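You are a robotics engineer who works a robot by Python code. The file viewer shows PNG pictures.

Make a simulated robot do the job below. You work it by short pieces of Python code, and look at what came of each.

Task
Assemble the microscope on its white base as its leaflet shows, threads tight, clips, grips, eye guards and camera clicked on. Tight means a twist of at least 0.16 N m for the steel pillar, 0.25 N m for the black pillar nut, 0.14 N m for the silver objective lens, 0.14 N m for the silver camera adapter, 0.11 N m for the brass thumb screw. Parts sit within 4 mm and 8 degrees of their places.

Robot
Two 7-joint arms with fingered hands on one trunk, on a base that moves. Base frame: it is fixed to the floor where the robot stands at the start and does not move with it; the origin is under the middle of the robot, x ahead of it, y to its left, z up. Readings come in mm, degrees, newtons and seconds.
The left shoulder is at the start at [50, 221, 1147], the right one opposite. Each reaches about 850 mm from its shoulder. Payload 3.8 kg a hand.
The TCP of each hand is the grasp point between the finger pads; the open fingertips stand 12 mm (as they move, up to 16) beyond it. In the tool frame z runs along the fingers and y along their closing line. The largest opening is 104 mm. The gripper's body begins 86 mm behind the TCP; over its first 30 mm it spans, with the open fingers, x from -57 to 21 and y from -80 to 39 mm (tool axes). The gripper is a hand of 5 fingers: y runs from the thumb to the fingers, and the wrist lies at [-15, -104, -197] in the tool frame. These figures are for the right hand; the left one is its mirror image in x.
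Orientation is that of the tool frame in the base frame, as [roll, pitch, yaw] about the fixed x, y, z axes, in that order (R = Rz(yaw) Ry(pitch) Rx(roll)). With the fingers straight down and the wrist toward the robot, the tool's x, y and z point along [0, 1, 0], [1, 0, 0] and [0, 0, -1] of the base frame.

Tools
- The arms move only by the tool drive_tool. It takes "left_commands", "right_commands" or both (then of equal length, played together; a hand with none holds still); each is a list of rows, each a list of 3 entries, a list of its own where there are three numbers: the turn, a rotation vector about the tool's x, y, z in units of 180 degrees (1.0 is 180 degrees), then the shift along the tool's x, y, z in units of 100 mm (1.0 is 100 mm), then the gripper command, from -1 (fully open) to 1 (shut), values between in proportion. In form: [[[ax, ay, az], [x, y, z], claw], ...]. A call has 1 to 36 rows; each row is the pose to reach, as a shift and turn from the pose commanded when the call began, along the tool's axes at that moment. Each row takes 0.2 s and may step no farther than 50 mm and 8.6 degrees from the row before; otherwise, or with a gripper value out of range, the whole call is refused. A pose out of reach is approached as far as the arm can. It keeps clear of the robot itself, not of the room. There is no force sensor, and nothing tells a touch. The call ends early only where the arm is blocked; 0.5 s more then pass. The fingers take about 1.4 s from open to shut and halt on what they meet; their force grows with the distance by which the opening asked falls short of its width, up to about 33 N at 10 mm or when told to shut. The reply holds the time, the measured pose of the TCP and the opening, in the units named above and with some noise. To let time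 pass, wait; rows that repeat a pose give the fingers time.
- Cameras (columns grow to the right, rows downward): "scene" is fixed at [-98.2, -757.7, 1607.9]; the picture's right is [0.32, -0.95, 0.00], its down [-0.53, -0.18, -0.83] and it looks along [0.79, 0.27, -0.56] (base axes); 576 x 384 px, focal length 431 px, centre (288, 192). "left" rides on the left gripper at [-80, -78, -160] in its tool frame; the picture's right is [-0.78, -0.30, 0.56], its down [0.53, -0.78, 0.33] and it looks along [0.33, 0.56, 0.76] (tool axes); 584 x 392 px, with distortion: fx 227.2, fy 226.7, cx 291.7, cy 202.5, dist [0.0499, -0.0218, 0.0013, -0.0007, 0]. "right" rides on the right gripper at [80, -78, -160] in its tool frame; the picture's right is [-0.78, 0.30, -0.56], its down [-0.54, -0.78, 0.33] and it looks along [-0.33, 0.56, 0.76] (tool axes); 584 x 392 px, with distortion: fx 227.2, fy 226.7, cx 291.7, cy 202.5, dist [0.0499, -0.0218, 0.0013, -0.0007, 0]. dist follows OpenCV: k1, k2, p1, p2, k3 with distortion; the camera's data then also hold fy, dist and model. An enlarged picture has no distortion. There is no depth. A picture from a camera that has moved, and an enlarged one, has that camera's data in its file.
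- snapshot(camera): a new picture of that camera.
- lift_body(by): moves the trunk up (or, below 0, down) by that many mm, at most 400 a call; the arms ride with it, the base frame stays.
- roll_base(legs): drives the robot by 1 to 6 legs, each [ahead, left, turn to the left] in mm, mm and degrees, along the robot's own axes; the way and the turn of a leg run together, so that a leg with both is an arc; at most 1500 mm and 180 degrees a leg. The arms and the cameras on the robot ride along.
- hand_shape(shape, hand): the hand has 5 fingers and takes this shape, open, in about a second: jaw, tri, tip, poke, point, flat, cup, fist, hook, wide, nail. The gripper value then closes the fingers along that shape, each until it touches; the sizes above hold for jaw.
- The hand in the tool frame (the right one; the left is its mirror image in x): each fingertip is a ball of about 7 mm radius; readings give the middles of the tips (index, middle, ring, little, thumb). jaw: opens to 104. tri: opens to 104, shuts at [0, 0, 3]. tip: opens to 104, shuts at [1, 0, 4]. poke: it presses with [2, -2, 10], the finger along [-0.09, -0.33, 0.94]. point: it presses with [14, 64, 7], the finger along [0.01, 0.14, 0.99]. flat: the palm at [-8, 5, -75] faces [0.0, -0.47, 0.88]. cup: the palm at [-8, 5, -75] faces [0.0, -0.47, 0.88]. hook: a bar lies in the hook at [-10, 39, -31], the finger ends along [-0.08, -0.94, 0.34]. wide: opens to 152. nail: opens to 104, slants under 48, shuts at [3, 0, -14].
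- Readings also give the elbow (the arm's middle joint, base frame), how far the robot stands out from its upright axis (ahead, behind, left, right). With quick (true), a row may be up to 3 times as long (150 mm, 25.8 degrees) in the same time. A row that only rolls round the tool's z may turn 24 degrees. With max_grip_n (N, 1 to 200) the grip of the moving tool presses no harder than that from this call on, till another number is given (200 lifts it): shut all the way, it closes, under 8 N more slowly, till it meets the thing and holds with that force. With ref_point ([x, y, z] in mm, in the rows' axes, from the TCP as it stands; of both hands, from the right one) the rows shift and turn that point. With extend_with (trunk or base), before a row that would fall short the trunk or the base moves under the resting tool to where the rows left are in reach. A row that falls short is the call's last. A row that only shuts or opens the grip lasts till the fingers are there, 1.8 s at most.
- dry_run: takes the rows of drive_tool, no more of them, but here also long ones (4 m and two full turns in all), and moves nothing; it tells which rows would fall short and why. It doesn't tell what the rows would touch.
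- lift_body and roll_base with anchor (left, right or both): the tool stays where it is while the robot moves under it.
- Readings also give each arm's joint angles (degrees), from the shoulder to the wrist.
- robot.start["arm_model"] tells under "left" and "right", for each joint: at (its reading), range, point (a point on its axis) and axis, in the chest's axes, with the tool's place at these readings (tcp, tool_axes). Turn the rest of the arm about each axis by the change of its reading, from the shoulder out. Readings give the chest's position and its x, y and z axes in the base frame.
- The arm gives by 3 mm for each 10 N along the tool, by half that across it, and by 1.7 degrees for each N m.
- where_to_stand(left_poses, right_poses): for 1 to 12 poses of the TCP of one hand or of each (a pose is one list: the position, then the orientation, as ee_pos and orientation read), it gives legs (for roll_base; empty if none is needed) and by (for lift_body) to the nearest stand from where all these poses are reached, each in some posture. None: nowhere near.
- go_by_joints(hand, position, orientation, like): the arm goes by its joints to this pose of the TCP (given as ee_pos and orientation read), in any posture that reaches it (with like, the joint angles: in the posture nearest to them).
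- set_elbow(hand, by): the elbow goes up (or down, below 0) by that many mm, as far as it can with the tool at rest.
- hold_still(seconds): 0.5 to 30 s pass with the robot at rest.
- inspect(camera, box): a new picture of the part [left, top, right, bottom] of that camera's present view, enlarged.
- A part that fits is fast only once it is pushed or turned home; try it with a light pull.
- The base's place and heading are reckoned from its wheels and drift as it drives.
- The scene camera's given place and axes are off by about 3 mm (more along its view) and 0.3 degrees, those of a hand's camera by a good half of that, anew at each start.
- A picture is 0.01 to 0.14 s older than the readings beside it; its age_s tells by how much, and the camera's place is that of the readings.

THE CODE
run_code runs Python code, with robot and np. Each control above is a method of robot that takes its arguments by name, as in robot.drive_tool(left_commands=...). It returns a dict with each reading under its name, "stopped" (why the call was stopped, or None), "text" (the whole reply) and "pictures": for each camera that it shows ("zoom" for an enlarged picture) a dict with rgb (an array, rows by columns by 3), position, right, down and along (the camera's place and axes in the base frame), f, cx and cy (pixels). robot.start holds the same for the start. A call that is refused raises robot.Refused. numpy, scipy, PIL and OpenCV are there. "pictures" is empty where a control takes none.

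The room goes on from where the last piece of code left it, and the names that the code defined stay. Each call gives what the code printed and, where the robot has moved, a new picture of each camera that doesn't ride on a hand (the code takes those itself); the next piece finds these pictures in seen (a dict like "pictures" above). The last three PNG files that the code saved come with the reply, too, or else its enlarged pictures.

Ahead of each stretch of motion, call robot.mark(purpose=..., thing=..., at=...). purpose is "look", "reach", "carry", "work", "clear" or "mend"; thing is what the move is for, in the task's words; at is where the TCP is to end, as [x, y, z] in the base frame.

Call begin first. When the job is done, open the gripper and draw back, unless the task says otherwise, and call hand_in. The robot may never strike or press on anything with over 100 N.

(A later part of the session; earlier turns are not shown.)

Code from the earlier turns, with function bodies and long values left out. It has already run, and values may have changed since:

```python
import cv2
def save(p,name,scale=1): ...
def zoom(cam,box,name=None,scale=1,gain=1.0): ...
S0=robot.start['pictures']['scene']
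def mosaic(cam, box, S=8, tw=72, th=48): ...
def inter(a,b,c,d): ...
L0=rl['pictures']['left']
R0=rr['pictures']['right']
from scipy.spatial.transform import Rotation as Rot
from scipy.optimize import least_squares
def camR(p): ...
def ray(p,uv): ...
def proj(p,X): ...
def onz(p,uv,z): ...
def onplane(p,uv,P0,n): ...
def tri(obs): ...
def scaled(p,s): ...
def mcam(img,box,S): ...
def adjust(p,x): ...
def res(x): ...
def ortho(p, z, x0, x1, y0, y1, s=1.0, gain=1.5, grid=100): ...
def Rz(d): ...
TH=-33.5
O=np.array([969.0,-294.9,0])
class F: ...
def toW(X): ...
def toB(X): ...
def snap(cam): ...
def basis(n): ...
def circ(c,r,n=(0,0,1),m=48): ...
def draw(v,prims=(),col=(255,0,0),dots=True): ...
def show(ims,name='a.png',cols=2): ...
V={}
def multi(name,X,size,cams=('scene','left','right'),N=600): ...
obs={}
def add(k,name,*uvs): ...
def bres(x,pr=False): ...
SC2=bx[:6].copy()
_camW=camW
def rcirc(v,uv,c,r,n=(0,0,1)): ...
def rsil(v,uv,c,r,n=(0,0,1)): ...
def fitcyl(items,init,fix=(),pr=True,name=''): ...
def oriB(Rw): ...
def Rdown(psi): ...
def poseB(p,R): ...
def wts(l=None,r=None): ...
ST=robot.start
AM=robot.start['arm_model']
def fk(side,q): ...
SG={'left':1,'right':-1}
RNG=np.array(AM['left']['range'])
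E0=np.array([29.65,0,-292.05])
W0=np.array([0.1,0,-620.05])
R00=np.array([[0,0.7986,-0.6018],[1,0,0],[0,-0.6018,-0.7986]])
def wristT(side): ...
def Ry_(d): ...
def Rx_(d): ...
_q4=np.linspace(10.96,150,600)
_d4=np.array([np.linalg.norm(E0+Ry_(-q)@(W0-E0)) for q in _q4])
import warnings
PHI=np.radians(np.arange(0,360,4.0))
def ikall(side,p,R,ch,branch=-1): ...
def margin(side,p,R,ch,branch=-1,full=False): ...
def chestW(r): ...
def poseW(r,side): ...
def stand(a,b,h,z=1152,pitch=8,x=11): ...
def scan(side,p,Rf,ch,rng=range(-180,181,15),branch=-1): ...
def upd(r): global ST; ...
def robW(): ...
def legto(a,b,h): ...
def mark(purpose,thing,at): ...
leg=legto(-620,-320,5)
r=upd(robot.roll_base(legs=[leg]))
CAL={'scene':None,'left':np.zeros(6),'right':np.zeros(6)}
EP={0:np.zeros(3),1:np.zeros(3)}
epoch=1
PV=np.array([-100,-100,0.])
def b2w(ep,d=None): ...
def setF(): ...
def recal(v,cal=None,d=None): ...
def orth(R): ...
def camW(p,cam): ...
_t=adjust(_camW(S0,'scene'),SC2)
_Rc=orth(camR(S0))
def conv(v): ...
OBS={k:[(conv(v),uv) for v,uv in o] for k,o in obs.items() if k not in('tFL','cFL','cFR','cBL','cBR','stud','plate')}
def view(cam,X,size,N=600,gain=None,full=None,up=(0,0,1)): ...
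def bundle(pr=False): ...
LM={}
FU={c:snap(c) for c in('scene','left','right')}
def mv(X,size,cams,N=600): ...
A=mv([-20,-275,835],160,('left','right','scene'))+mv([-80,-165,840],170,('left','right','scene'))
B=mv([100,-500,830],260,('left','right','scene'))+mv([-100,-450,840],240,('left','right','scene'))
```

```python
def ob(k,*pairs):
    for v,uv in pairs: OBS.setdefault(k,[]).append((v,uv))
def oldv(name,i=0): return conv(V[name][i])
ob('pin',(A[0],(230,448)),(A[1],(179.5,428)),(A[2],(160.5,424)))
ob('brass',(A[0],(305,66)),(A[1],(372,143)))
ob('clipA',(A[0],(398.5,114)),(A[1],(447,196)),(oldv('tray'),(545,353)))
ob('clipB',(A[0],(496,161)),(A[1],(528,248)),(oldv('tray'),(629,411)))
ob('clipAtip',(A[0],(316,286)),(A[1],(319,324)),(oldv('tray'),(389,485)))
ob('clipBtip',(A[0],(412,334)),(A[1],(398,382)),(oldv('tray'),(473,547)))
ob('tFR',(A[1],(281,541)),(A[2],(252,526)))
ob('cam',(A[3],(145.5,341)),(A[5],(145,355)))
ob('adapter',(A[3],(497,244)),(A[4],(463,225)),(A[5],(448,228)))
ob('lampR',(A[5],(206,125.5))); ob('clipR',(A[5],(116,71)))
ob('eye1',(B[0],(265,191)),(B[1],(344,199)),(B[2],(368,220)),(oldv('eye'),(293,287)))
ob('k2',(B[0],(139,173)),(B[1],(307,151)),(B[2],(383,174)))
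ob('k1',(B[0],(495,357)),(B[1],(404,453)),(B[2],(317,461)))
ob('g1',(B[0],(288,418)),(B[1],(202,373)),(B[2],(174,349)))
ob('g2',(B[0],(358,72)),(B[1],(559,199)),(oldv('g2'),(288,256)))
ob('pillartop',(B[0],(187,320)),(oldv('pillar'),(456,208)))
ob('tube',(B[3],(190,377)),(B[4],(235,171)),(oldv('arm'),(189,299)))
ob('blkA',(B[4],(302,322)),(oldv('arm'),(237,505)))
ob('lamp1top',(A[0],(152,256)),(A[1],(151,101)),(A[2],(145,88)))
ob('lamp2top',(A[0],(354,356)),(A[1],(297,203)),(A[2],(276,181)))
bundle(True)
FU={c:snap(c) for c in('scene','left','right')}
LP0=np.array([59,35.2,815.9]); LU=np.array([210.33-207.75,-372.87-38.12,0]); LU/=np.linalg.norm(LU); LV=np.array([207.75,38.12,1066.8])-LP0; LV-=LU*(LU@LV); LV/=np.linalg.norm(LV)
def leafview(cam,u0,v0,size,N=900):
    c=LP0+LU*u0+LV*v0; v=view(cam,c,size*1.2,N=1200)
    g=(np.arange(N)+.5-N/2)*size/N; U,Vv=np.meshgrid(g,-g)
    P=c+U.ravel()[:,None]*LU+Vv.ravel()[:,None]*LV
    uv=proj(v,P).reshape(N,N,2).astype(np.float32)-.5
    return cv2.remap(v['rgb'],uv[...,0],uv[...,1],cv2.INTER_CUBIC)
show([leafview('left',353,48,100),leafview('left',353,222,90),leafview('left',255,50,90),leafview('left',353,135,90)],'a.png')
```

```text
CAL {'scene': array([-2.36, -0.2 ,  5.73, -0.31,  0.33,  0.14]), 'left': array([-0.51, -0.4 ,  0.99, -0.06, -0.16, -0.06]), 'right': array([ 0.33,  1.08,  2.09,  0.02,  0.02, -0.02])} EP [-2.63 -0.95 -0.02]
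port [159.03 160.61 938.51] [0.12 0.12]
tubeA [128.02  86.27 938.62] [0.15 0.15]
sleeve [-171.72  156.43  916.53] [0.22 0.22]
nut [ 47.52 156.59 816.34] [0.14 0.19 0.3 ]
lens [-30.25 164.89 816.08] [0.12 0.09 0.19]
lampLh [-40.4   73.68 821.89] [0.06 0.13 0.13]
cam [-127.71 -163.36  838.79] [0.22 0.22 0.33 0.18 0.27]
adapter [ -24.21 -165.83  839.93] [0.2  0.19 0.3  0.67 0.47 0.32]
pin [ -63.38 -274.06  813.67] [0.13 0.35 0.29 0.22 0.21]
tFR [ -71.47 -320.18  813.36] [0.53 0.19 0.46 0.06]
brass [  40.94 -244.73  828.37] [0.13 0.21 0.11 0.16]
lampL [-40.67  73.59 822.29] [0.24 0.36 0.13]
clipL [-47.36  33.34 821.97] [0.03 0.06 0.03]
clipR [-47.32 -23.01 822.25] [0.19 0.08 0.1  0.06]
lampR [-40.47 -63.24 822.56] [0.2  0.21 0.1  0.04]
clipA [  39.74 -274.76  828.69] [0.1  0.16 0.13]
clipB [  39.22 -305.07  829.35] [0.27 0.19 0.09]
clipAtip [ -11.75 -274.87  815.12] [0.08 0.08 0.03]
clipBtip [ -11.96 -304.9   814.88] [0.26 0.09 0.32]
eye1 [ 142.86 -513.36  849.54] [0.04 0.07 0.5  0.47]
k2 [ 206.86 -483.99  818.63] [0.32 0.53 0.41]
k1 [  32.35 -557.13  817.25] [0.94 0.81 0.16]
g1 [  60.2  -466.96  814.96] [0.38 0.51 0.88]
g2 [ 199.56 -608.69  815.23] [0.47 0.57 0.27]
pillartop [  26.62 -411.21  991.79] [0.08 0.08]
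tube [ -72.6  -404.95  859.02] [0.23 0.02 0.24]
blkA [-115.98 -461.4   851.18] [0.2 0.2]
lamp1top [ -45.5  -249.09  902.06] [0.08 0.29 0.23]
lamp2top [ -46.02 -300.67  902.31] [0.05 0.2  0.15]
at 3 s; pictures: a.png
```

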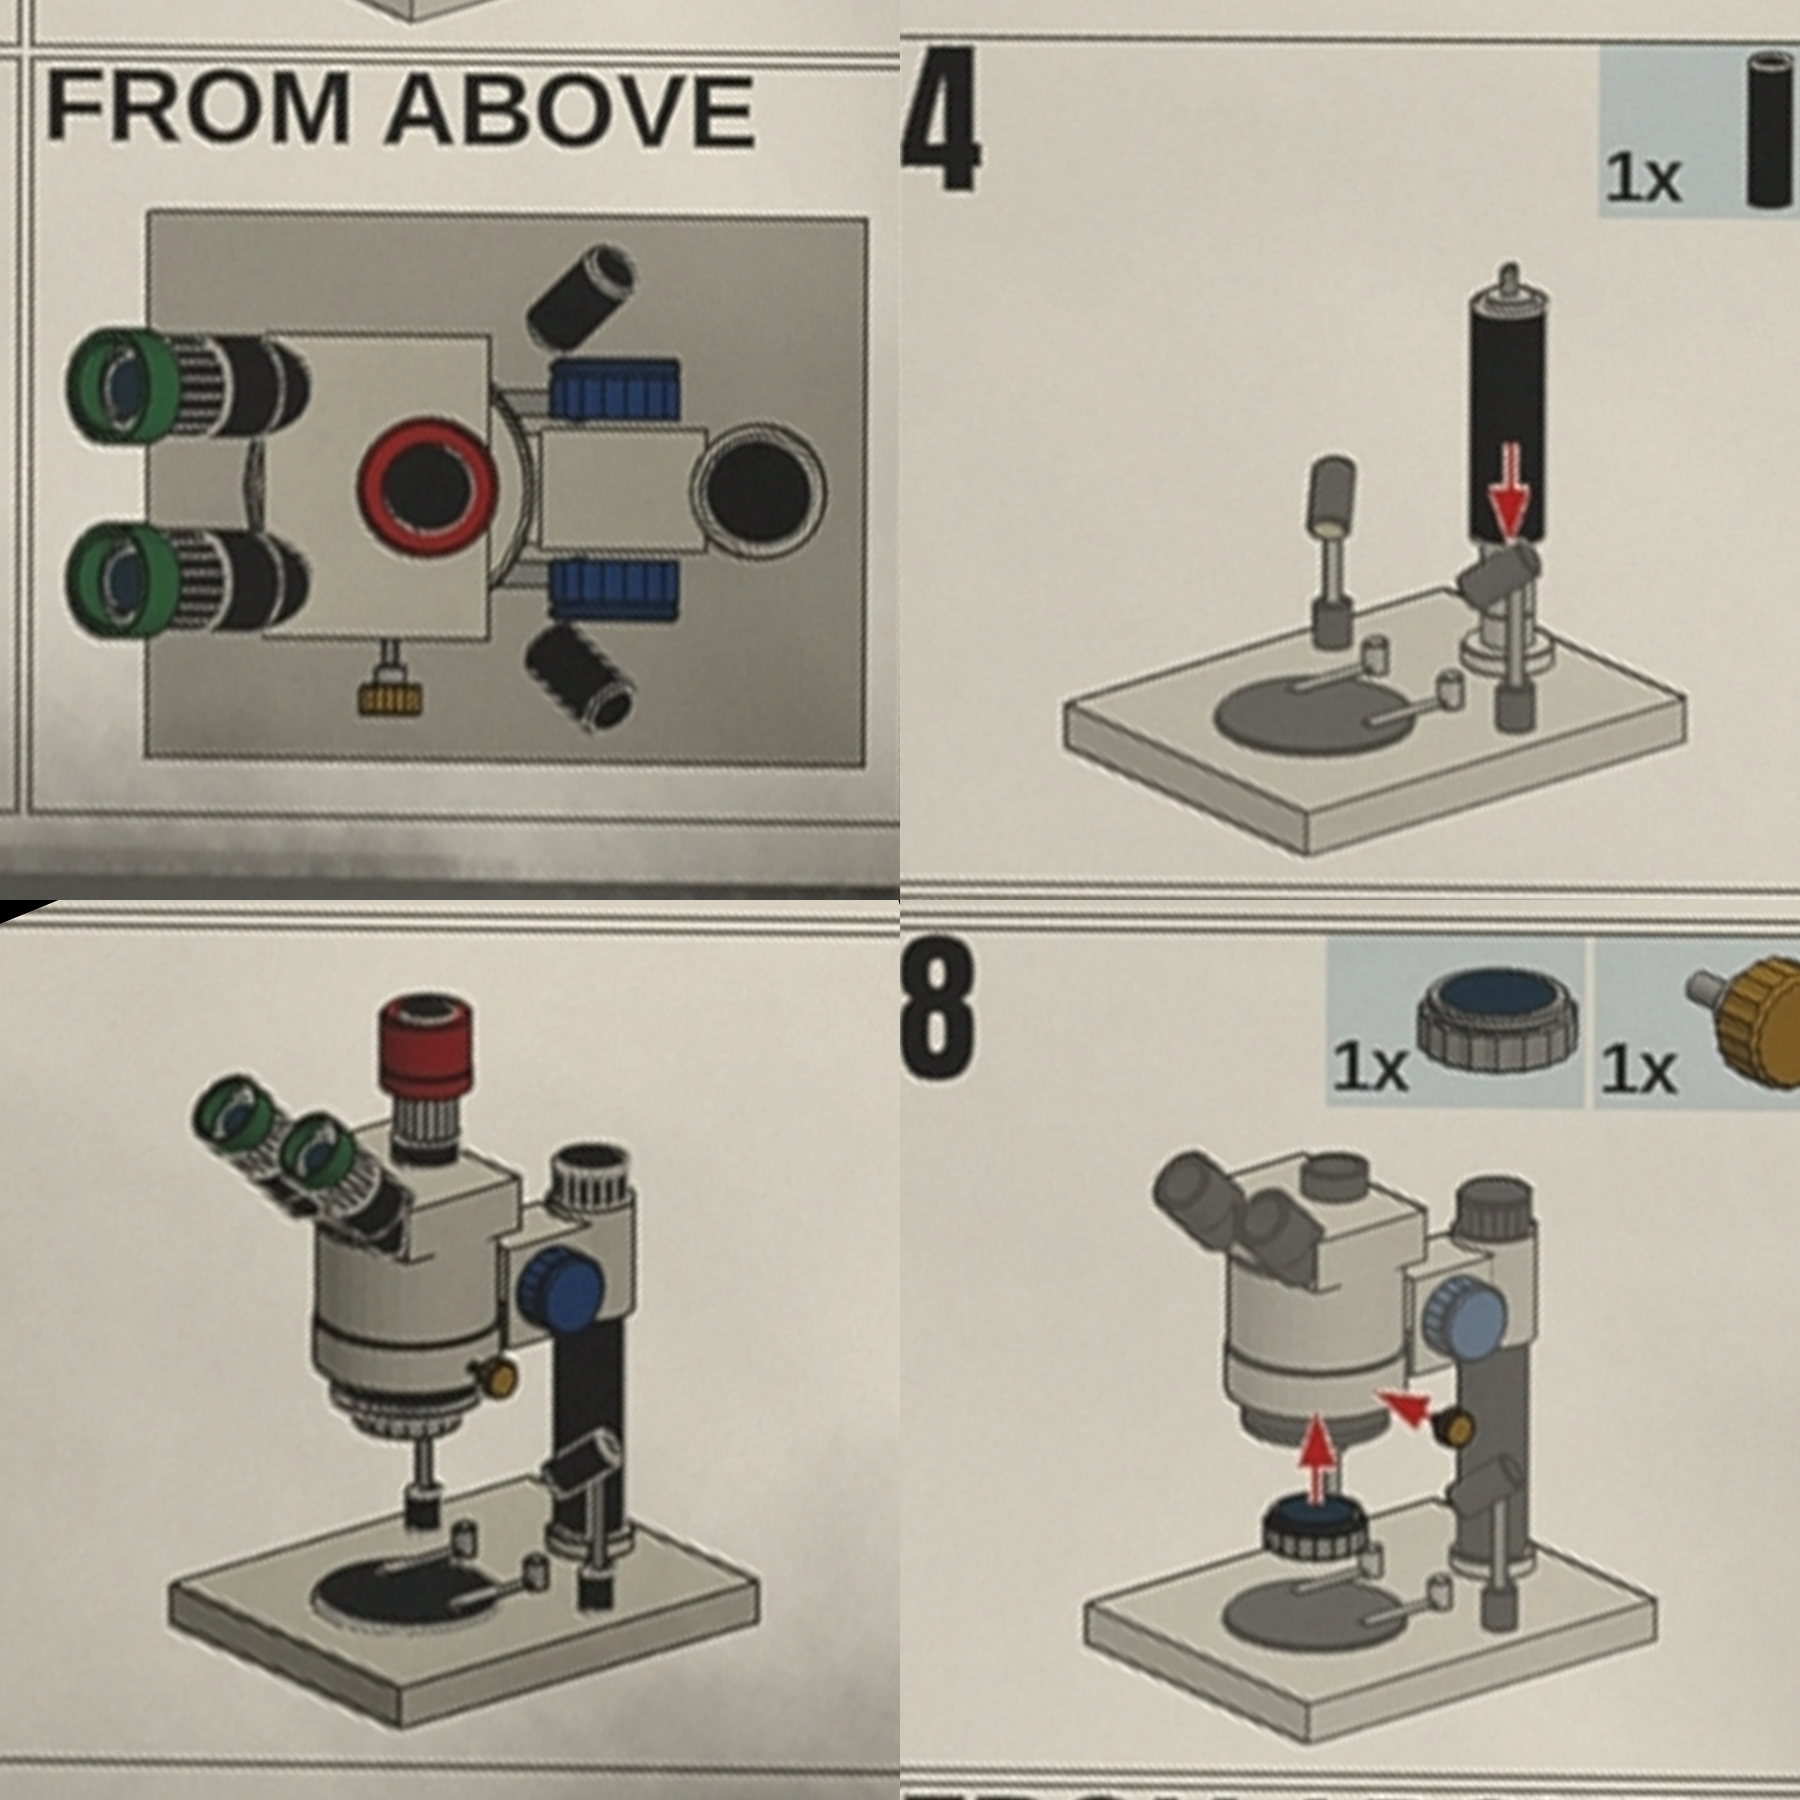

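```python
def rel(pl,Rl,pr,Rr): return Rl@(pr-pl),Rot.from_matrix(Rl@Rr.T).as_euler('xyz',degrees=True)
print(rel(np.array(L0['position']),orth(camR(L0)),np.array(R0['position']),orth(camR(R0))))
print(rel(FU['left']['pc'],FU['left']['Rc'],FU['right']['pc'],FU['right']['Rc']))
for st,cams in((robot.start,{'left':(np.array(L0['position']),orth(camR(L0))),'right':(np.array(R0['position']),orth(camR(R0)))}),(ST,{c:(FU[c]['pc'],FU[c]['Rc']) for c in SG})):
    for s in SG:
        R=Rot.from_euler('xyz',st[s+'_orientation'],degrees=True).as_matrix()
        print(s,R.T@(cams[s][0]-st[s+'_ee_pos']),np.round(cams[s][1]@R*1000).ravel())
def bundle(pr=False,sp=0.35,sr=0.05):
    eps=[e for e in EP if e>0]; ks=[k for k in OBS if len(OBS[k])>1]
    pics={}; li=[]; pi=[]; dc=[]
    for j,k in enumerate(ks):
        for v,uv in OBS[k]:
            key=(v['cam'],v['ep'] if v['cam']!='scene' else 0,tuple(np.round(v['pc'],1)))
            if key not in pics: pics[key]=(len(pics),v['pc'],v['Rc'])
            d=v['Rv'].T@np.array([(uv[0]-v['cx'])/v['f'],(uv[1]-v['cy'])/v['f'],1]); dc.append(d/np.linalg.norm(d)); li.append(j); pi.append(pics[key][0])
    dc=np.array(dc); li=np.array(li); pi=np.array(pi); keys=list(pics); n=len(keys); ne=3*len(eps)
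    PC=np.array([pics[k][1] for k in keys]); RC=np.array([pics[k][2] for k in keys]); ci=np.array([['scene','left','right'].index(k[0]) for k in keys]); ei=np.array([([0]+eps).index(k[1]) for k in keys])
    def f(x,out=None):
        c=x[:18].reshape(3,6)[ci]+x[18+ne:].reshape(n,6)*(ci>0)[:,None]
        T=[b2w(0,d) for d in np.vstack([np.zeros(3),x[18:18+ne].reshape(-1,3)])]; TR=np.array([t[0] for t in T])[ei]; Tt=np.array([t[1] for t in T])[ei]
        p=np.einsum('nij,nj->ni',TR,PC+np.einsum('nji,nj->ni',RC,c[:,:3]))+Tt
        M=TR@RC.transpose(0,2,1)@Rot.from_rotvec(np.radians(c[:,3:])).as_matrix()
        d=np.einsum('nij,nj->ni',M[pi],dc); o=p[pi]; Pm=np.eye(3)-d[:,:,None]*d[:,None,:]
        A_=np.zeros((len(ks),3,3)); b_=np.zeros((len(ks),3)); np.add.at(A_,li,Pm); np.add.at(b_,li,np.einsum('nij,nj->ni',Pm,o))
        X=np.linalg.solve(A_,b_[...,None])[...,0]; e=np.cross(X[li]-o,d)
        if out is not None:
            for j,k in enumerate(ks): out[k]=(X[j],np.linalg.norm(e[li==j],axis=1))
        sg=np.array([3,3,9,.3,.3,.3]); e=e/0.25; nr=np.linalg.norm(e,axis=1,keepdims=True); e=e/(1+(nr/2)**2)**.25
        return np.r_[e.ravel(),x[:6]/sg,x[6:12]/(sg*.55),x[12:18]/(sg*.55),x[18:18+ne]/np.tile([15,15,2],len(eps)),x[18+ne:]/np.tile([sp]*3+[sr]*3,n)]
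    x0=np.r_[CAL['scene'],CAL['left'],CAL['right'],np.ravel([EP[e] for e in eps]),np.zeros(6*n)]
    s=least_squares(f,x0,max_nfev=20); x=s.x
    for i,c in enumerate(['scene','left','right']): CAL[c]=x[6*i:6*i+6]
    for i,e in enumerate(eps): EP[e]=x[18+3*i:21+3*i]
    setF(); out={}; f(x,out); LM.update({k:v[0] for k,v in out.items()})
    sd=np.sqrt(np.diag(np.linalg.inv(s.jac.T@s.jac)))
    for i,c in enumerate(CAL): print(c,CAL[c],'+-',sd[6*i:6*i+6])
    print('EP',EP[epoch],'cost',round(s.cost,1),'n',len(li))
    if pr:
        for k,(X,er) in out.items():
            if pr is True or k in pr or er.max()>0.7: print(k,X,er)
bundle(['lampL','clipR','pillartop'])
```

```text
(array([ 237.29,   44.76, -207.87]), array([-24.65,  31.26, -76.13]))
(array([ 237.39,   44.93, -209.88]), array([-24.54,  31.21, -76.12]))
left [ -79.7  -79.2 -159.9] [-777. -296.  556.  534. -778.  332.  334.  555.  762.]
right [  80.85  -76.68 -160.98] [-777.  297. -555. -534. -778.  332. -334.  554.  762.]
left [ -81.03  -77.26 -159.66] [-775. -296.  557.  535. -777.  331.  335.  555.  761.]
right [  78.99  -76.94 -161.  ] [-777.  296. -556. -535. -777.  333. -333.  556.  761.]
scene [-2.38  0.    7.1  -0.28  0.3   0.11] +- [2.45 1.93 4.57 0.11 0.12 0.09]
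left [-0.59 -0.48  1.03 -0.06 -0.12 -0.06] +- [1.51 1.3  2.82 0.1  0.13 0.1 ]
right [ 0.46  1.07  2.04  0.04  0.02 -0.03] +- [1.34 1.34 2.41 0.11 0.09 0.1 ]
EP [-3.12 -0.38 -0.  ] cost 47.8 n 94
lampL [-41.68  73.14 823.25] [0.23 0.38 0.15]
clipR [-48.21 -23.24 823.14] [0.18 0.08 0.08 0.06]
k1 [  31.5  -556.47  818.29] [0.97 0.84 0.17]
g1 [  59.26 -466.46  816.  ] [0.35 0.53 0.87]
pillartop [  25.87 -410.71  992.28] [0.09 0.09]
at 3 s; pictures: none, as the robot has not moved
```

```python
def hdr(): print(' '*22,' '.join('%3d'%t if abs(t)<100 else '%3d'%(t//10) for t in range(-180,181,15)))
def scan(side,p,Rf,ch,rng=range(-180,181,15),branch=-1):
    return ' '.join('%3d'%m if m>0 else '  .' for m in [margin(side,p,Rf(t),ch,branch) for t in rng])
hdr(); print(robW())
for ch in (chestW(ST),stand(-550,-311,5.6),stand(-510,-307,5.6)):
    for n,sd,p in [('pillar pick','left',[26,-411,965]),('pillar','left',[8,5,995]),('plate pick','left',[-158,-260,822]),('plate','right',[-108,5,830]),('clip','left',[-48,33,835]),('clip pick','left',[39,-305,830]),('lamp pick','left',[-51,-300,880]),('sleeve','left',[-172,156,900]),('sleeve up','left',[8,5,1130]),('bracket','left',[-90,-440,845]),('nut','left',[46,156,815]),('head','left',[158,148,910])]:
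        print('%-12s %-9s'%(n,sd),scan(sd,p,Rdown,ch))
    print()
```

```text
-18 -17 -15 -14 -12 -11 -90 -75 -60 -45 -30 -15   0  15  30  45  60  75  90  10  12  13  15  16  18
[-612.63 -316.61    5.6 ]
pillar pick  left        .   .   .   .   .   .   .   .  11  17  18  16  11   4   .   .   .   .   .   .   .   .   .   .   .
pillar       left        .   .   .   .   .   .   .  21  40  49  54  57  53  49  42  35  30  24  19  13   .   .   .   .   .
plate pick   left       21  25  30  35  44  51  49  42  36  31  28  27  28  30  29  26  24  17  11   6   1   3  11  17  21
plate        right       .   .   .   .   .   .   .   .   .   .   .   .   .   .   .   1   2   .   .   .   .   .   .   .   .
clip         left        .   .   .   .   .   .  31  41  51  58  62  55  51  49  49  42  36  30  26  22  18  14   .   .   .
clip pick    left        .   .   .   .   .   .   .   .  24  30  32  31  28  23  15   3   .   .   .   .   .   .   .   .   .
lamp pick    left        .   .   .   .  19  31  32  36  42  44  43  39  33  33  30  24  18  12   4   .   .   .   .   .   .
sleeve       left       16  13   8  10  14  21  27  34  42  49  48  41  35  31  28  28  30  28  22  19  15  12  10  11  16
sleeve up    left        .   .   .   .   .   .   .   .  24  38  45  47  45  41  37  31  25  19  13   .   .   .   .   .   .
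bracket      left        .   .   .   .   .  14  22  26  28  28  27  23  18  13   6   .   .   .   .   .   .   .   .   .   .
nut          left        .   .   .   .   .   .   .   .   .   .   .   .  35  43  45  43  34   .   .   .   .   .   .   .   .
head         left        .   .   .   .   .   .   .   .   .   .   .   .   .   .   .   .   .   .   .   .   .   .   .   .   .

pillar pick  left        .   .   .   .   .   .  16  23  27  28  27  24  19  14   7   .   .   .   .   .   .   .   .   .   .
pillar       left        .   .   .   .   3  17  27  35  45  52  52  46  42  41  38  31  26  22  18  14   9   5   3   .   .
plate pick   left       28  32  37  43  47  40  34  27  22  18  16  15  16  19  24  23  15   7   4   1   6  14  21  24  28
plate        right       .   .   .   .   .   .   .   .   .   .   .   .   .   .   5   9  11  11   8   1   .   .   .   .   .
clip         left       10   9  14  18  24  31  38  46  54  51  44  38  34  32  32  34  32  26  23  21  16  10   3   6  10
clip pick    left        .   .   .   .   .   .  29  33  32  33  33  32  33  31  26  19  11   .   .   .   .   .   .   .   .
lamp pick    left        1  12  21  29  33  36  44  50  45  40  37  36  38  31  29  25  20  15  11   7   3   .   .   .   1
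sleeve       left       10  14  18  19  19  22  29  36  41  41  35  28  23  18  16  15  16  19  24  26  20  13   6   6  10
sleeve up    left        .   .   .   .   .   .  14  25  34  41  44  43  41  37  32  28  23  18  13   7   1   .   .   .   .
bracket      left        .   .   .  10  19  25  30  32  33  32  29  25  20  15   9   3   .   .   .   .   .   .   .   .   .
nut          left        .   .   .   .   .   .   .   .   .  26  46  58  63  61  62  53  46  39  34  30   .   .   .   .   .
head         left        .   .   .   .   .   .   .   .   .   .   .   .   .  24  27  19   .   .   .   .   .   .   .   .   .

pillar pick  left        .   .   .   .   .  18  25  29  32  32  30  27  22  17  10   3   .   .   .   .   .   .   .   .   .
pillar       left        1   .   2   8  14  22  30  38  46  48  41  36  32  31  32  29  24  21  16  14  11   7   4   4   1
plate pick   left       30  34  40  43  37  31  25  19  14  11   9   8  10  13  18  17   9   3   1   4  12  19  25  27  30
plate        right       .   .   .   .   .   .   .   .   .   .   .   .   .   1   6  11  13  14  12   8   1   .   .   .   .
clip         left       10  16  19  23  28  35  41  48  48  41  35  29  26  24  23  25  29  24  20  18  10   4   .   2  10
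clip pick    left        .   .   .   .  20  31  33  35  39  41  40  36  32  33  28  22  16  10   1   .   .   .   .   .   .
lamp pick    left       16  21  27  32  36  44  49  42  36  31  29  28  30  30  28  25  20  16  11   5   0   2   9  11  16
sleeve       left        8  13  19  22  24  27  32  36  41  34  28  22  16  12   9   8   8  11  16  21  17  10   4   4   8
sleeve up    left        .   .   .   .   .  10  19  27  35  41  42  42  39  33  28  23  21  16  11   7   2   .   .   .   .
bracket      left        .   .   9  17  24  29  32  33  33  33  30  25  20  15   9   4   .   .   .   .   .   .   .   .   .
nut          left        .   .   .   .   .   .   .   .  34  51  57  65  63  58  57  51  44  36  32  27  23   .   .   .   .
head         left        .   .   .   .   .   .   .   .   .   .   .  34  46  52  54  50  43  28   .   .   .   .   .   .   .
at 3 s; pictures: none, as the robot has not moved
```

```python
from scipy.spatial.transform import Slerp
from scipy.interpolate import PchipInterpolator
CMD={}; CLAW={'left':-1.0,'right':-1.0}; LOG=[]
def measB(side,r=None):
    r=r or ST
    return np.array(r[side+'_ee_pos'],float),Rot.from_euler('xyz',r[side+'_orientation'],degrees=True).as_matrix()
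def fkB(side,r=None):
    r=r or ST; p,R,_,_=fk(side,r[side+'_joint angles']); C=orth(np.array(r['chest axes']).T); return C@p+r['chest position'],orth(C@R)
def sync(*sides):
    for s in sides or SG: CMD[s]=measB(s)
def cmdW(side): return toW(CMD[side][0]),Rz(F.TH).T@CMD[side][1]
def claw(gap,full=104.): return float(np.clip(1-2*gap/full,-1,1))
def rv(R): return np.degrees(Rot.from_matrix(R).as_rotvec())
def plan(side,wps,v=40.,w=8.0,blend=25.,ease=True,start=None,n=None):
    """wps: list of (p,R,claw or None) in W -> list of (p,R,claw) rows; corners rounded by blend mm"""
    p0,R0=start[:2] if start else cmdW(side); c0=start[2] if start else CLAW[side]
    P=[np.array(p0,float)];Rs=[R0];C=[c0]
    for wp in wps:
        P.append(np.array(wp[0],float) if wp[0] is not None else P[-1]); Rs.append(wp[1] if len(wp)>1 and wp[1] is not None else Rs[-1]); C.append(wp[2] if len(wp)>2 and wp[2] is not None else C[-1])
    P=np.array(P); L=np.linalg.norm(np.diff(P,axis=0),axis=1); An=np.array([np.linalg.norm(rv(Rs[i].T@Rs[i+1])) for i in range(len(L))])
    vs=np.broadcast_to(v,L.shape); T=np.maximum(np.maximum(L/vs,An/w),1e-3); t=np.r_[0,np.cumsum(T)]
    sl=Slerp(t,Rot.from_matrix(np.array(Rs)))
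    def pos(x):
        p=np.array([np.interp(x,t,P[:,k]) for k in range(3)])
        for i in range(1,len(P)-1):
            if min(L[i-1],L[i])<1e-6 or blend<=0: continue
            h0=T[i-1]*min(.45,blend/L[i-1]); h1=T[i]*min(.45,blend/L[i])
            if t[i]-h0<x<t[i]+h1:
                a=P[i]+(P[i-1]-P[i])*h0/T[i-1]; b=P[i]+(P[i+1]-P[i])*h1/T[i]
                u=.5*(x-t[i]+h0)/h0 if x<t[i] else .5+.5*(x-t[i])/h1
                p=(1-u)**2*a+2*u*(1-u)*P[i]+u*u*b
        return p
    e=min(1.5,t[-1]) if ease else 0; N=n or max(1,int(np.ceil(t[-1]+e-1e-6))); rows=[]
    for k in range(1,N+1):
        tau=k/N*(t[-1]+e)
        if e==0: x=tau
        elif tau<e: x=tau*tau/(2*e)
        elif tau>t[-1]: x=t[-1]-(t[-1]+e-tau)**2/(2*e)
        else: x=tau-e/2
        x=min(max(x,0),t[-1]); rows.append((pos(x),sl(x).as_matrix(),float(np.interp(x,t,C))))
    return rows
def torows(side,rows):
    p0,R0=cmdW(side)
    return [[[float(x) for x in rv(R0.T@R)/180],[float(x) for x in R0.T@(p-p0)/100],float(c)] for p,R,c in rows]
def dry(side,rows):
    if len(rows)>36: rows=[rows[i] for i in np.unique(np.linspace(0,len(rows)-1,36).round().astype(int))]
    t=robot.dry_run(**{side+'_commands':torows(side,rows)})['text']; return t
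def psi(R): return np.degrees(np.arctan2(R[1,1],R[0,1]))
def report(side):
    p,R=poseW(ST,side); pc,Rc=cmdW(side); pf=toW(fkB(side)[0])
    print(f"{side} t={ST['t']} at {p} psi {psi(R):.1f} err {p-pc} fkerr {pf-pc} rot {rv(R@Rc.T)} gap {ST[side+'_finger_gap']} q {ST[side+'_joint angles']}")
def run(rowsd,check=True,quiet=False,**kw):
    if check:
        for s,rows in rowsd.items():
            t=dry(s,rows)
            if not t.startswith('every row is in reach'): raise RuntimeError(s+': '+t)
    n=max(len(r) for r in rowsd.values()); rowsd={s:r+[r[-1]]*(n-len(r)) for s,r in rowsd.items()}
    i=0
    while i<n:
        m=min(36,n-i)
        for s,rows in rowsd.items():   # keep each call's turn under 175 degrees
            R0=cmdW(s)[1]; acc=0; Rp=R0
            for j in range(m):
                if np.linalg.norm(rv(R0.T@rows[i+j][1]))>172: m=j; break
        r=upd(robot.drive_tool(**{s+'_commands':torows(s,rows[i:i+m]) for s,rows in rowsd.items()},**kw))
        for s,rows in rowsd.items():
            p,R,c=rows[i+m-1]; CMD[s]=(toB(p),Rz(F.TH)@R); CLAW[s]=c
            LOG.append((s,r['t'],CMD[s],measB(s),fkB(s)))
        extra=[l for l in r['text'].split('\n') if l.split(':')[0] not in robot.start]
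        if extra: print('NOTE',extra)
        if r.get('stopped'):
            for s in rowsd: report(s)
            sync(*rowsd); raise RuntimeError('stopped: '+str(r['stopped']))
        i+=m
    if not quiet:
        for s in rowsd: report(s)
    return r
def go(side,wps,v=40.,w=8.0,blend=25.,ease=True,**kw): return run({side:plan(side,wps,v,w,blend,ease)},**kw)
def grip(side,c,force=None,quiet=False):
    p,R=cmdW(side); return run({side:[(p,R,c)]},check=False,quiet=quiet,**({'max_grip_n':force} if force else {}))
def tips(side):
    p,R=poseW(ST,side); return np.array(ST[side+'_fingertips'])@R.T+p
def newepoch():
    global epoch
    epoch=max(EP)+1; EP[epoch]=EP[epoch-1].copy(); setF(); sync()
mark('reach','steel pillar',[26,-411,965])
r=upd(robot.roll_base(legs=[[62,0,0]])); newepoch(); print(robW())
r=upd(robot.hand_shape(shape='tri',hand='left')); print(r['left_fingertips'],r['left_finger_gap']); sync()
go('left',[([26,-411,1030],Rdown(-35),claw(70))])
print(ST['left_fingertips'])
FU={c:snap(c) for c in('scene','left','right')}
A=mv([26,-411,990],120,('left','right','scene'))
show(A,'a.png',3); show([FU['left'],FU['right']],'b.png')
```

```text
[-552.16 -314.12    5.7 ]
[[-8.9, 58.2, 2.4], [8.8, 59.6, 4.2], [26.4, -6.0, -51.0], [36.9, -9.3, -56.5], [0.2, -59.3, 1.1]] 102.1
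NOTE ["left joints allow a turn about the tool's z of: [60.0, -70.0]"]
left t=7.4 at [  25.18 -412.4  1030.5 ] psi -35.2 err [-0.82 -1.4   0.5 ] fkerr [-1.48 -0.67  0.04] rot [ 0.14  0.02 -0.2 ] gap 70.6 q [87.8, -1.5, -60.9, 70.1, 54.5, -79.1, 22.1]
[[-8.8, 41.1, 4.8], [8.7, 42.7, 4.3], [25.2, -6.9, -56.1], [36.6, -8.1, -62.0], [-0.3, -41.7, 3.6]]
at 7 s; pictures: scene, a.png, b.png
```

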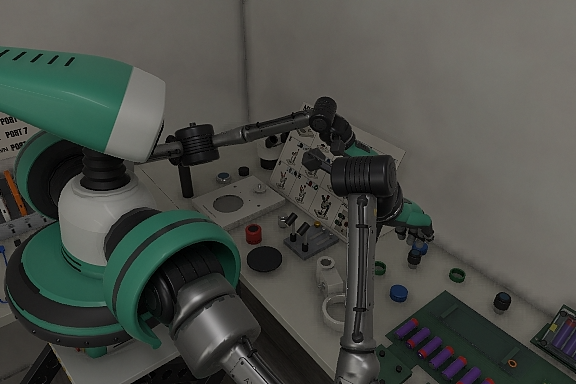

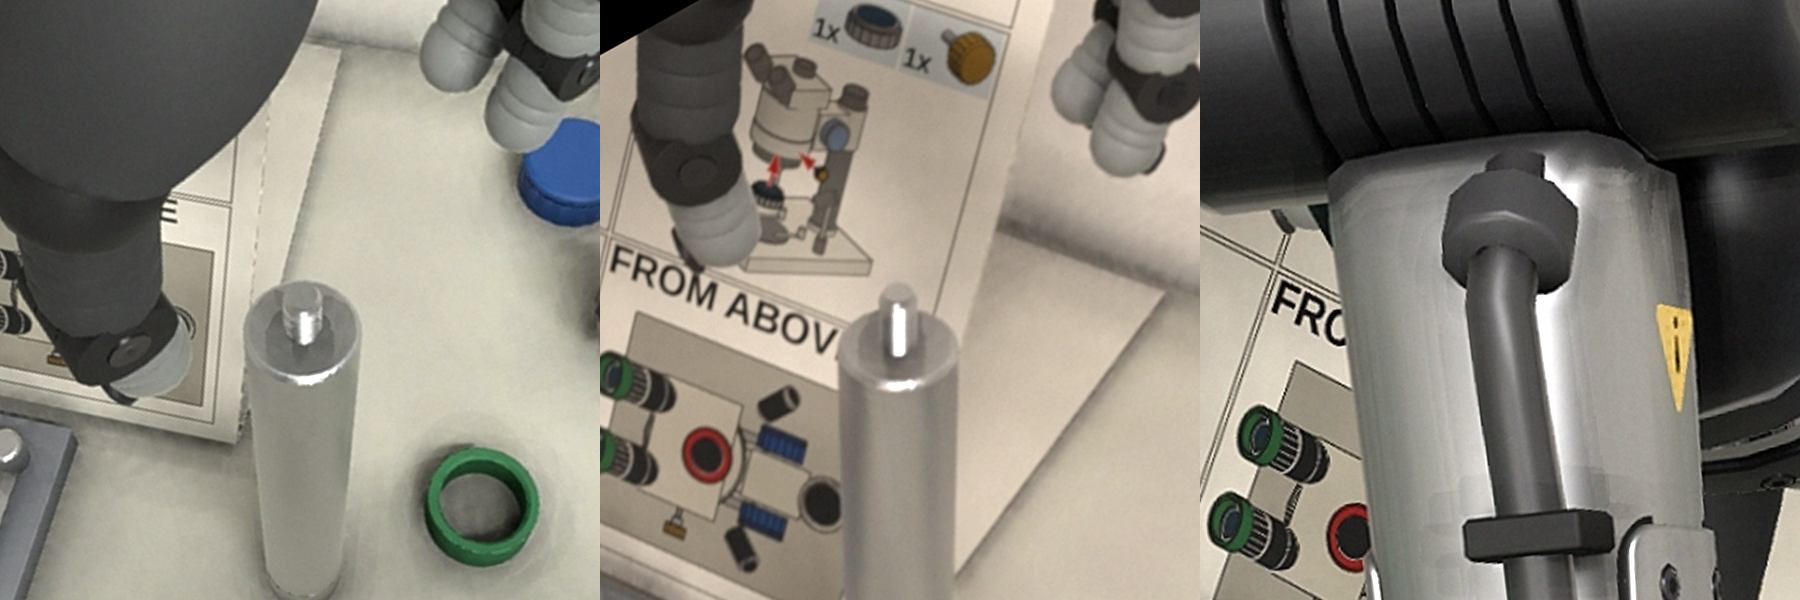

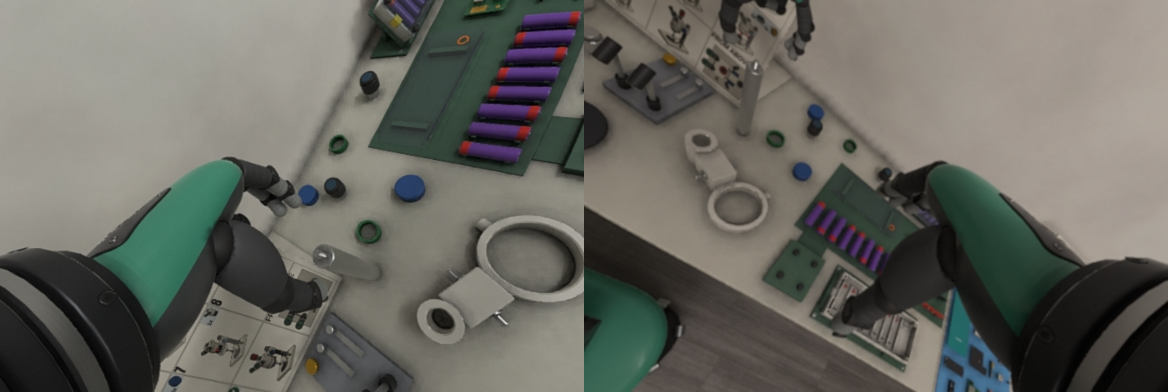

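```python
from scipy.ndimage import map_coordinates, gaussian_filter
def findcirc(v,c,r,n=(0,0,1),search=4.,sign=0,arc=None,rfree=0.12,dz=0.25):
    """centre of a circular edge in the plane through c; sign +1: brighter outside, -1: darker outside, 0: colour edge"""
    c=np.array(c,float); e1,e2=basis(n); im=gaussian_filter(v['rgb'].astype(float),(1,1,0))
    t=np.linspace(0,2*np.pi,72,endpoint=False); U=np.cos(t)[:,None]*e1+np.sin(t)[:,None]*e2
    if arc is not None: U=U[arc(U)]
    def samp(P):
        uv=proj(v,P.reshape(-1,3))-.5
        return np.stack([map_coordinates(im[...,k],[uv[:,1],uv[:,0]],order=1,mode='nearest') for k in range(3)],-1).reshape(*P.shape[:-1],3)
    def strength(C,rr,h):
        d=samp(C+(rr+h)*U)-samp(C+(rr-h)*U)
        return np.abs(d).sum(-1) if sign==0 else sign*d.sum(-1)
    st=max(search/10,.15); g=np.arange(-search,search+1e-6,st); G=np.array([a*e1+b*e2 for a in g for b in g])
    best=None
    for rr in r*(1+rfree*np.linspace(-1,1,5)):
        s=np.sqrt(np.maximum(strength(c+G[:,None,:],rr,max(st,dz)),0)).mean(1); i=np.argmax(s)
        if best is None or s[i]>best[0]: best=(s[i],c+G[i],rr)
    _,C,rr=best
    for wv in(max(1.5*st,.06*r,.5),max(.5,.03*r)):
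        o=np.linspace(-wv,wv,21); S=np.array([strength(C,rr+x,dz) for x in o]); S=np.maximum(S,0)
        w=np.maximum(S-0.6*S.max(0),0); d=(w*o[:,None]).sum(0)/(w.sum(0)+1e-9); wt=np.sqrt(S.max(0)/(S.max()+1e-9))
        A_=np.c_[U@e1,U@e2,np.ones(len(U))]; ww=wt.copy()
        for it in range(5):
            x=np.linalg.lstsq(A_*ww[:,None],d*ww,rcond=None)[0]; rs=d-A_@x; ww=wt/np.sqrt(1+(rs/.15)**2)
        C=C+x[0]*e1+x[1]*e2; rr+=x[2]
    return C,rr,float(np.median(np.abs(rs)))
CIRC={'eye1':(9.9,0),'eye2':(9.9,0),'cam':(15,0),'lens':(19.7,0),'lampL':(5.3,1),'lampR':(5.3,1),'clipL':(2.3,1),'clipR':(2.3,1)}
def autolm(items,search=4.,add=True,name='c.png'):
    ims=[]
    for cam,k in items:
        r,sg=CIRC[k]; v=view(cam,LM[k],2*r+2*search+12,N=300,full=FU[cam]); C,rr,e=findcirc(v,LM[k],r,search=search,sign=sg)
        print(cam,k,'d',C-LM[k],'r %.2f e %.2f'%(rr,e)); ims.append(draw(v,[circ(C,rr,m=24),[C]]))
        if add and e<0.25: ob(k,(v,tuple(proj(v,C))))
    show(ims,name,5)
LM['eye2']=np.array([183,-735,849.])
autolm([('left','eye1'),('right','eye1'),('left','eye2'),('scene','eye2'),('scene','cam'),('scene','lens'),('scene','lampL'),('scene','lampR'),('scene','clipL'),('scene','clipR')],search=5)
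B=mv([0,-275,825],130,('left','right'))+mv([-80,-420,855],130,('left','right'))+mv([60,-500,815],150,('left','right'))
show(B,'b.png',3)
```

```text
left eye1 d [-0.26 -1.24  0.  ] r 9.92 e 0.02
right eye1 d [-0.87  0.    0.  ] r 9.90 e 0.02
left eye2 d [ 0.97 -2.71  0.  ] r 10.00 e 0.03
scene eye2 d [0.28 2.08 0.  ] r 9.93 e 0.03
scene cam d [ 0.09 -0.12  0.  ] r 14.99 e 0.02
scene lens d [-0.3  -0.19  0.  ] r 19.96 e 0.03
scene lampL d [-0.24 -0.81  0.  ] r 5.29 e 0.05
scene lampR d [-0.06 -0.45  0.  ] r 5.35 e 0.03
scene clipL d [-0.14 -0.21  0.  ] r 2.39 e 0.04
scene clipR d [-0.15 -0.24  0.  ] r 2.40 e 0.03
at 7 s; pictures: c.png, b.png
```

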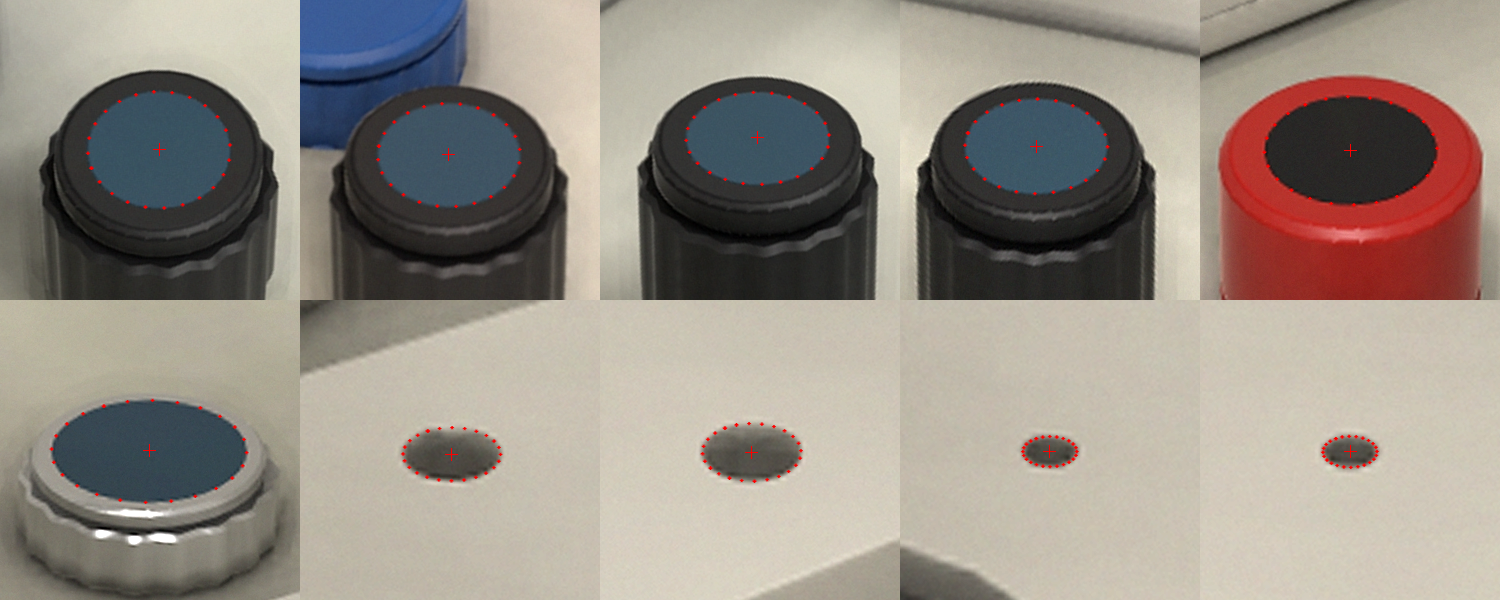

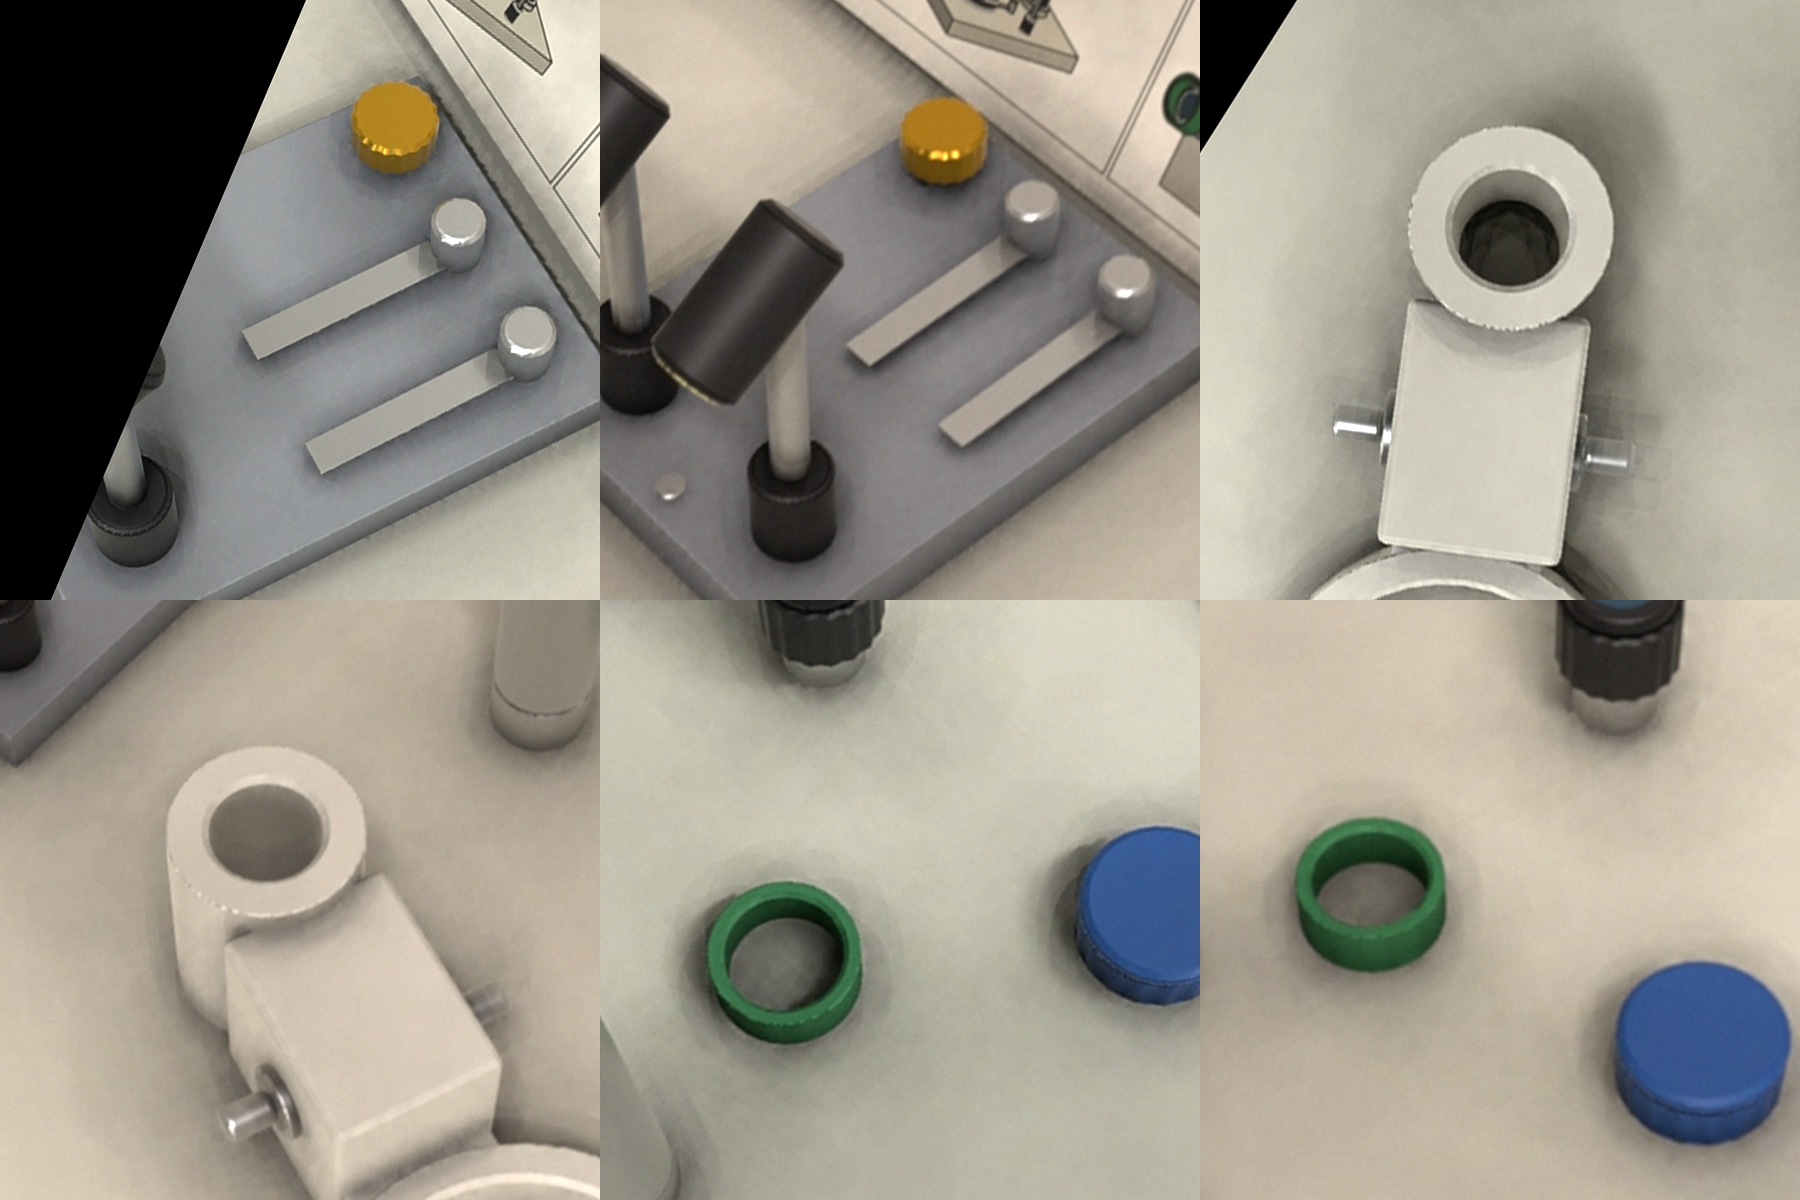

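```python
ob('brass',(B[0],(396,118)),(B[1],(344,127))); ob('clipA',(B[0],(459,221)),(B[1],(432,200))); ob('clipB',(B[0],(528,330)),(B[1],(526,274)))
ob('clipAtip',(B[0],(250,345)),(B[1],(257,355))); ob('clipBtip',(B[0],(313,458)),(B[1],(350,437))); ob('pin',(B[1],(70,484)))
ob('tube',(B[2],(311,226)),(B[3],(266,228))); ob('g1',(B[4],(184,353)),(B[5],(170,279))); ob('k1',(B[5],(503,434)))
ob('pillartop',(A[0],(302,300)),(A[1],(298,296)))
ob('blkB',(B[2],(180,541)),(B[3],(338,540)),(oldv('arm'),(237,505))); ob('blkC',(B[2],(360,562)),(B[3],(499,464)),(oldv('arm'),(367,455)))
ob('blkD',(B[2],(209,300)),(B[3],(229,344)),(oldv('arm'),(157,381))); ob('blkE',(B[2],(388,320)),(B[3],(381,276)),(oldv('arm'),(281,338)))
ob('shaftL',(B[2],(136,418)),(B[3],(229,526)),(oldv('arm'),(153,527)))
bundle(True)
FU={c:snap(c) for c in('scene','left','right')}
def tipballs(v,side,r=7):
    return [circ(t,r,t-v['position'],m=24) for t in tips(side)[[0,1,4]]]
A=mv([26,-411,1005],140,('left','right'),N=800)
P=LM['pillartop']
show([draw(v,tipballs(v,'left')+[circ(P,4),circ(P-[0,0,14.7],12.5),circ([P[0],P[1],800.5],12.5)]) for v in A],'a.png')
```

```text
scene [-2.96 -1.26  7.63 -0.4   0.28  0.1 ] +- [2.25 1.75 3.58 0.08 0.11 0.08]
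left [-0.38  0.18  1.12 -0.14 -0.01 -0.02] +- [1.19 0.96 2.14 0.08 0.1  0.09]
right [ 0.25  0.85  1.04 -0.07  0.   -0.11] +- [1.11 1.06 1.92 0.1  0.07 0.09]
EP [-4.04 -0.94  0.14] cost 86.7 n 137
port [155.36 158.95 938.28] [0.11 0.11]
tubeA [124.52  84.8  938.55] [0.14 0.14]
sleeve [-174.25  154.48  916.71] [0.16 0.16]
nut [ 43.87 154.36 816.77] [0.17 0.2  0.24]
lens [-33.67 162.59 816.57] [0.17 0.06 0.16 0.14]
lampLh [-43.46  71.93 822.34] [0.08 0.12 0.11]
cam [-130.01 -164.25  839.39] [0.2  0.21 0.25 0.2  0.2  0.11]
adapter [ -26.96 -166.72  840.59] [0.23 0.19 0.33 0.74 0.51 0.33]
pin [ -66.04 -274.79  814.78] [0.12 0.27 0.28 0.24 0.22 0.02]
tFR [ -74.17 -320.89  814.71] [0.53 0.18 0.54 0.05]
brass [  37.69 -245.68  829.42] [0.2  0.13 0.25 0.3  0.4  0.16]
lampL [-43.55  71.91 822.5 ] [0.21 0.44 0.15 0.31]
clipL [-50.3   31.76 822.4 ] [0.03 0.09 0.04 0.08]
clipR [-50.17 -24.38 822.74] [0.14 0.08 0.08 0.11 0.11]
lampR [-43.21 -64.45 823.02] [0.18 0.2  0.09 0.08 0.21]
clipA [  36.8  -275.46  829.57] [0.17 0.04 0.24 0.19 0.15]
clipB [  36.35 -305.56  830.32] [0.34 0.15 0.05 0.13 0.07]
clipAtip [ -14.56 -275.46  816.28] [0.11 0.16 0.12 0.09 0.26]
clipBtip [ -14.65 -305.34  815.99] [0.34 0.08 0.34 0.21 0.25]
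eye1 [ 139.7 -512.9  850.6] [0.18 0.16 0.62 0.35 0.15 0.36]
k2 [ 203.22 -483.8   819.84] [0.48 0.58 0.49]
k1 [  29.58 -556.88  818.67] [1.11 0.84 0.22 0.18]
g1 [  56.97 -467.    816.27] [0.49 0.73 0.65 0.16 0.45]
g2 [ 196.07 -608.05  816.6 ] [0.29 0.49 0.24]
pillartop [  23.88 -411.11  992.17] [0.36 0.14 0.29 0.21]
tube [ -74.91 -405.1   860.2 ] [0.13 0.09 0.34 0.05 0.38]
blkA [-118.19 -461.49  852.44] [0.18 0.18]
lamp1top [ -48.   -249.65  902.72] [0.03 0.24 0.22]
lamp2top [ -48.48 -301.06  903.04] [0.08 0.16 0.09]
eye2 [ 180.18 -733.34  850.91] [0.35 0.35]
blkB [-119.56 -462.87  854.72] [0.18 0.34 0.17]
blkC [ -83.99 -476.99  854.44] [0.8  0.63 0.61]
blkD [ -99.6  -415.13  854.12] [0.99 0.49 0.6 ]
blkE [ -63.99 -428.55  852.  ] [0.2  0.37 0.48]
shaftL [-124.2  -435.69  831.3 ] [0.74 0.35 0.4 ]
at 7 s; pictures: a.png
```

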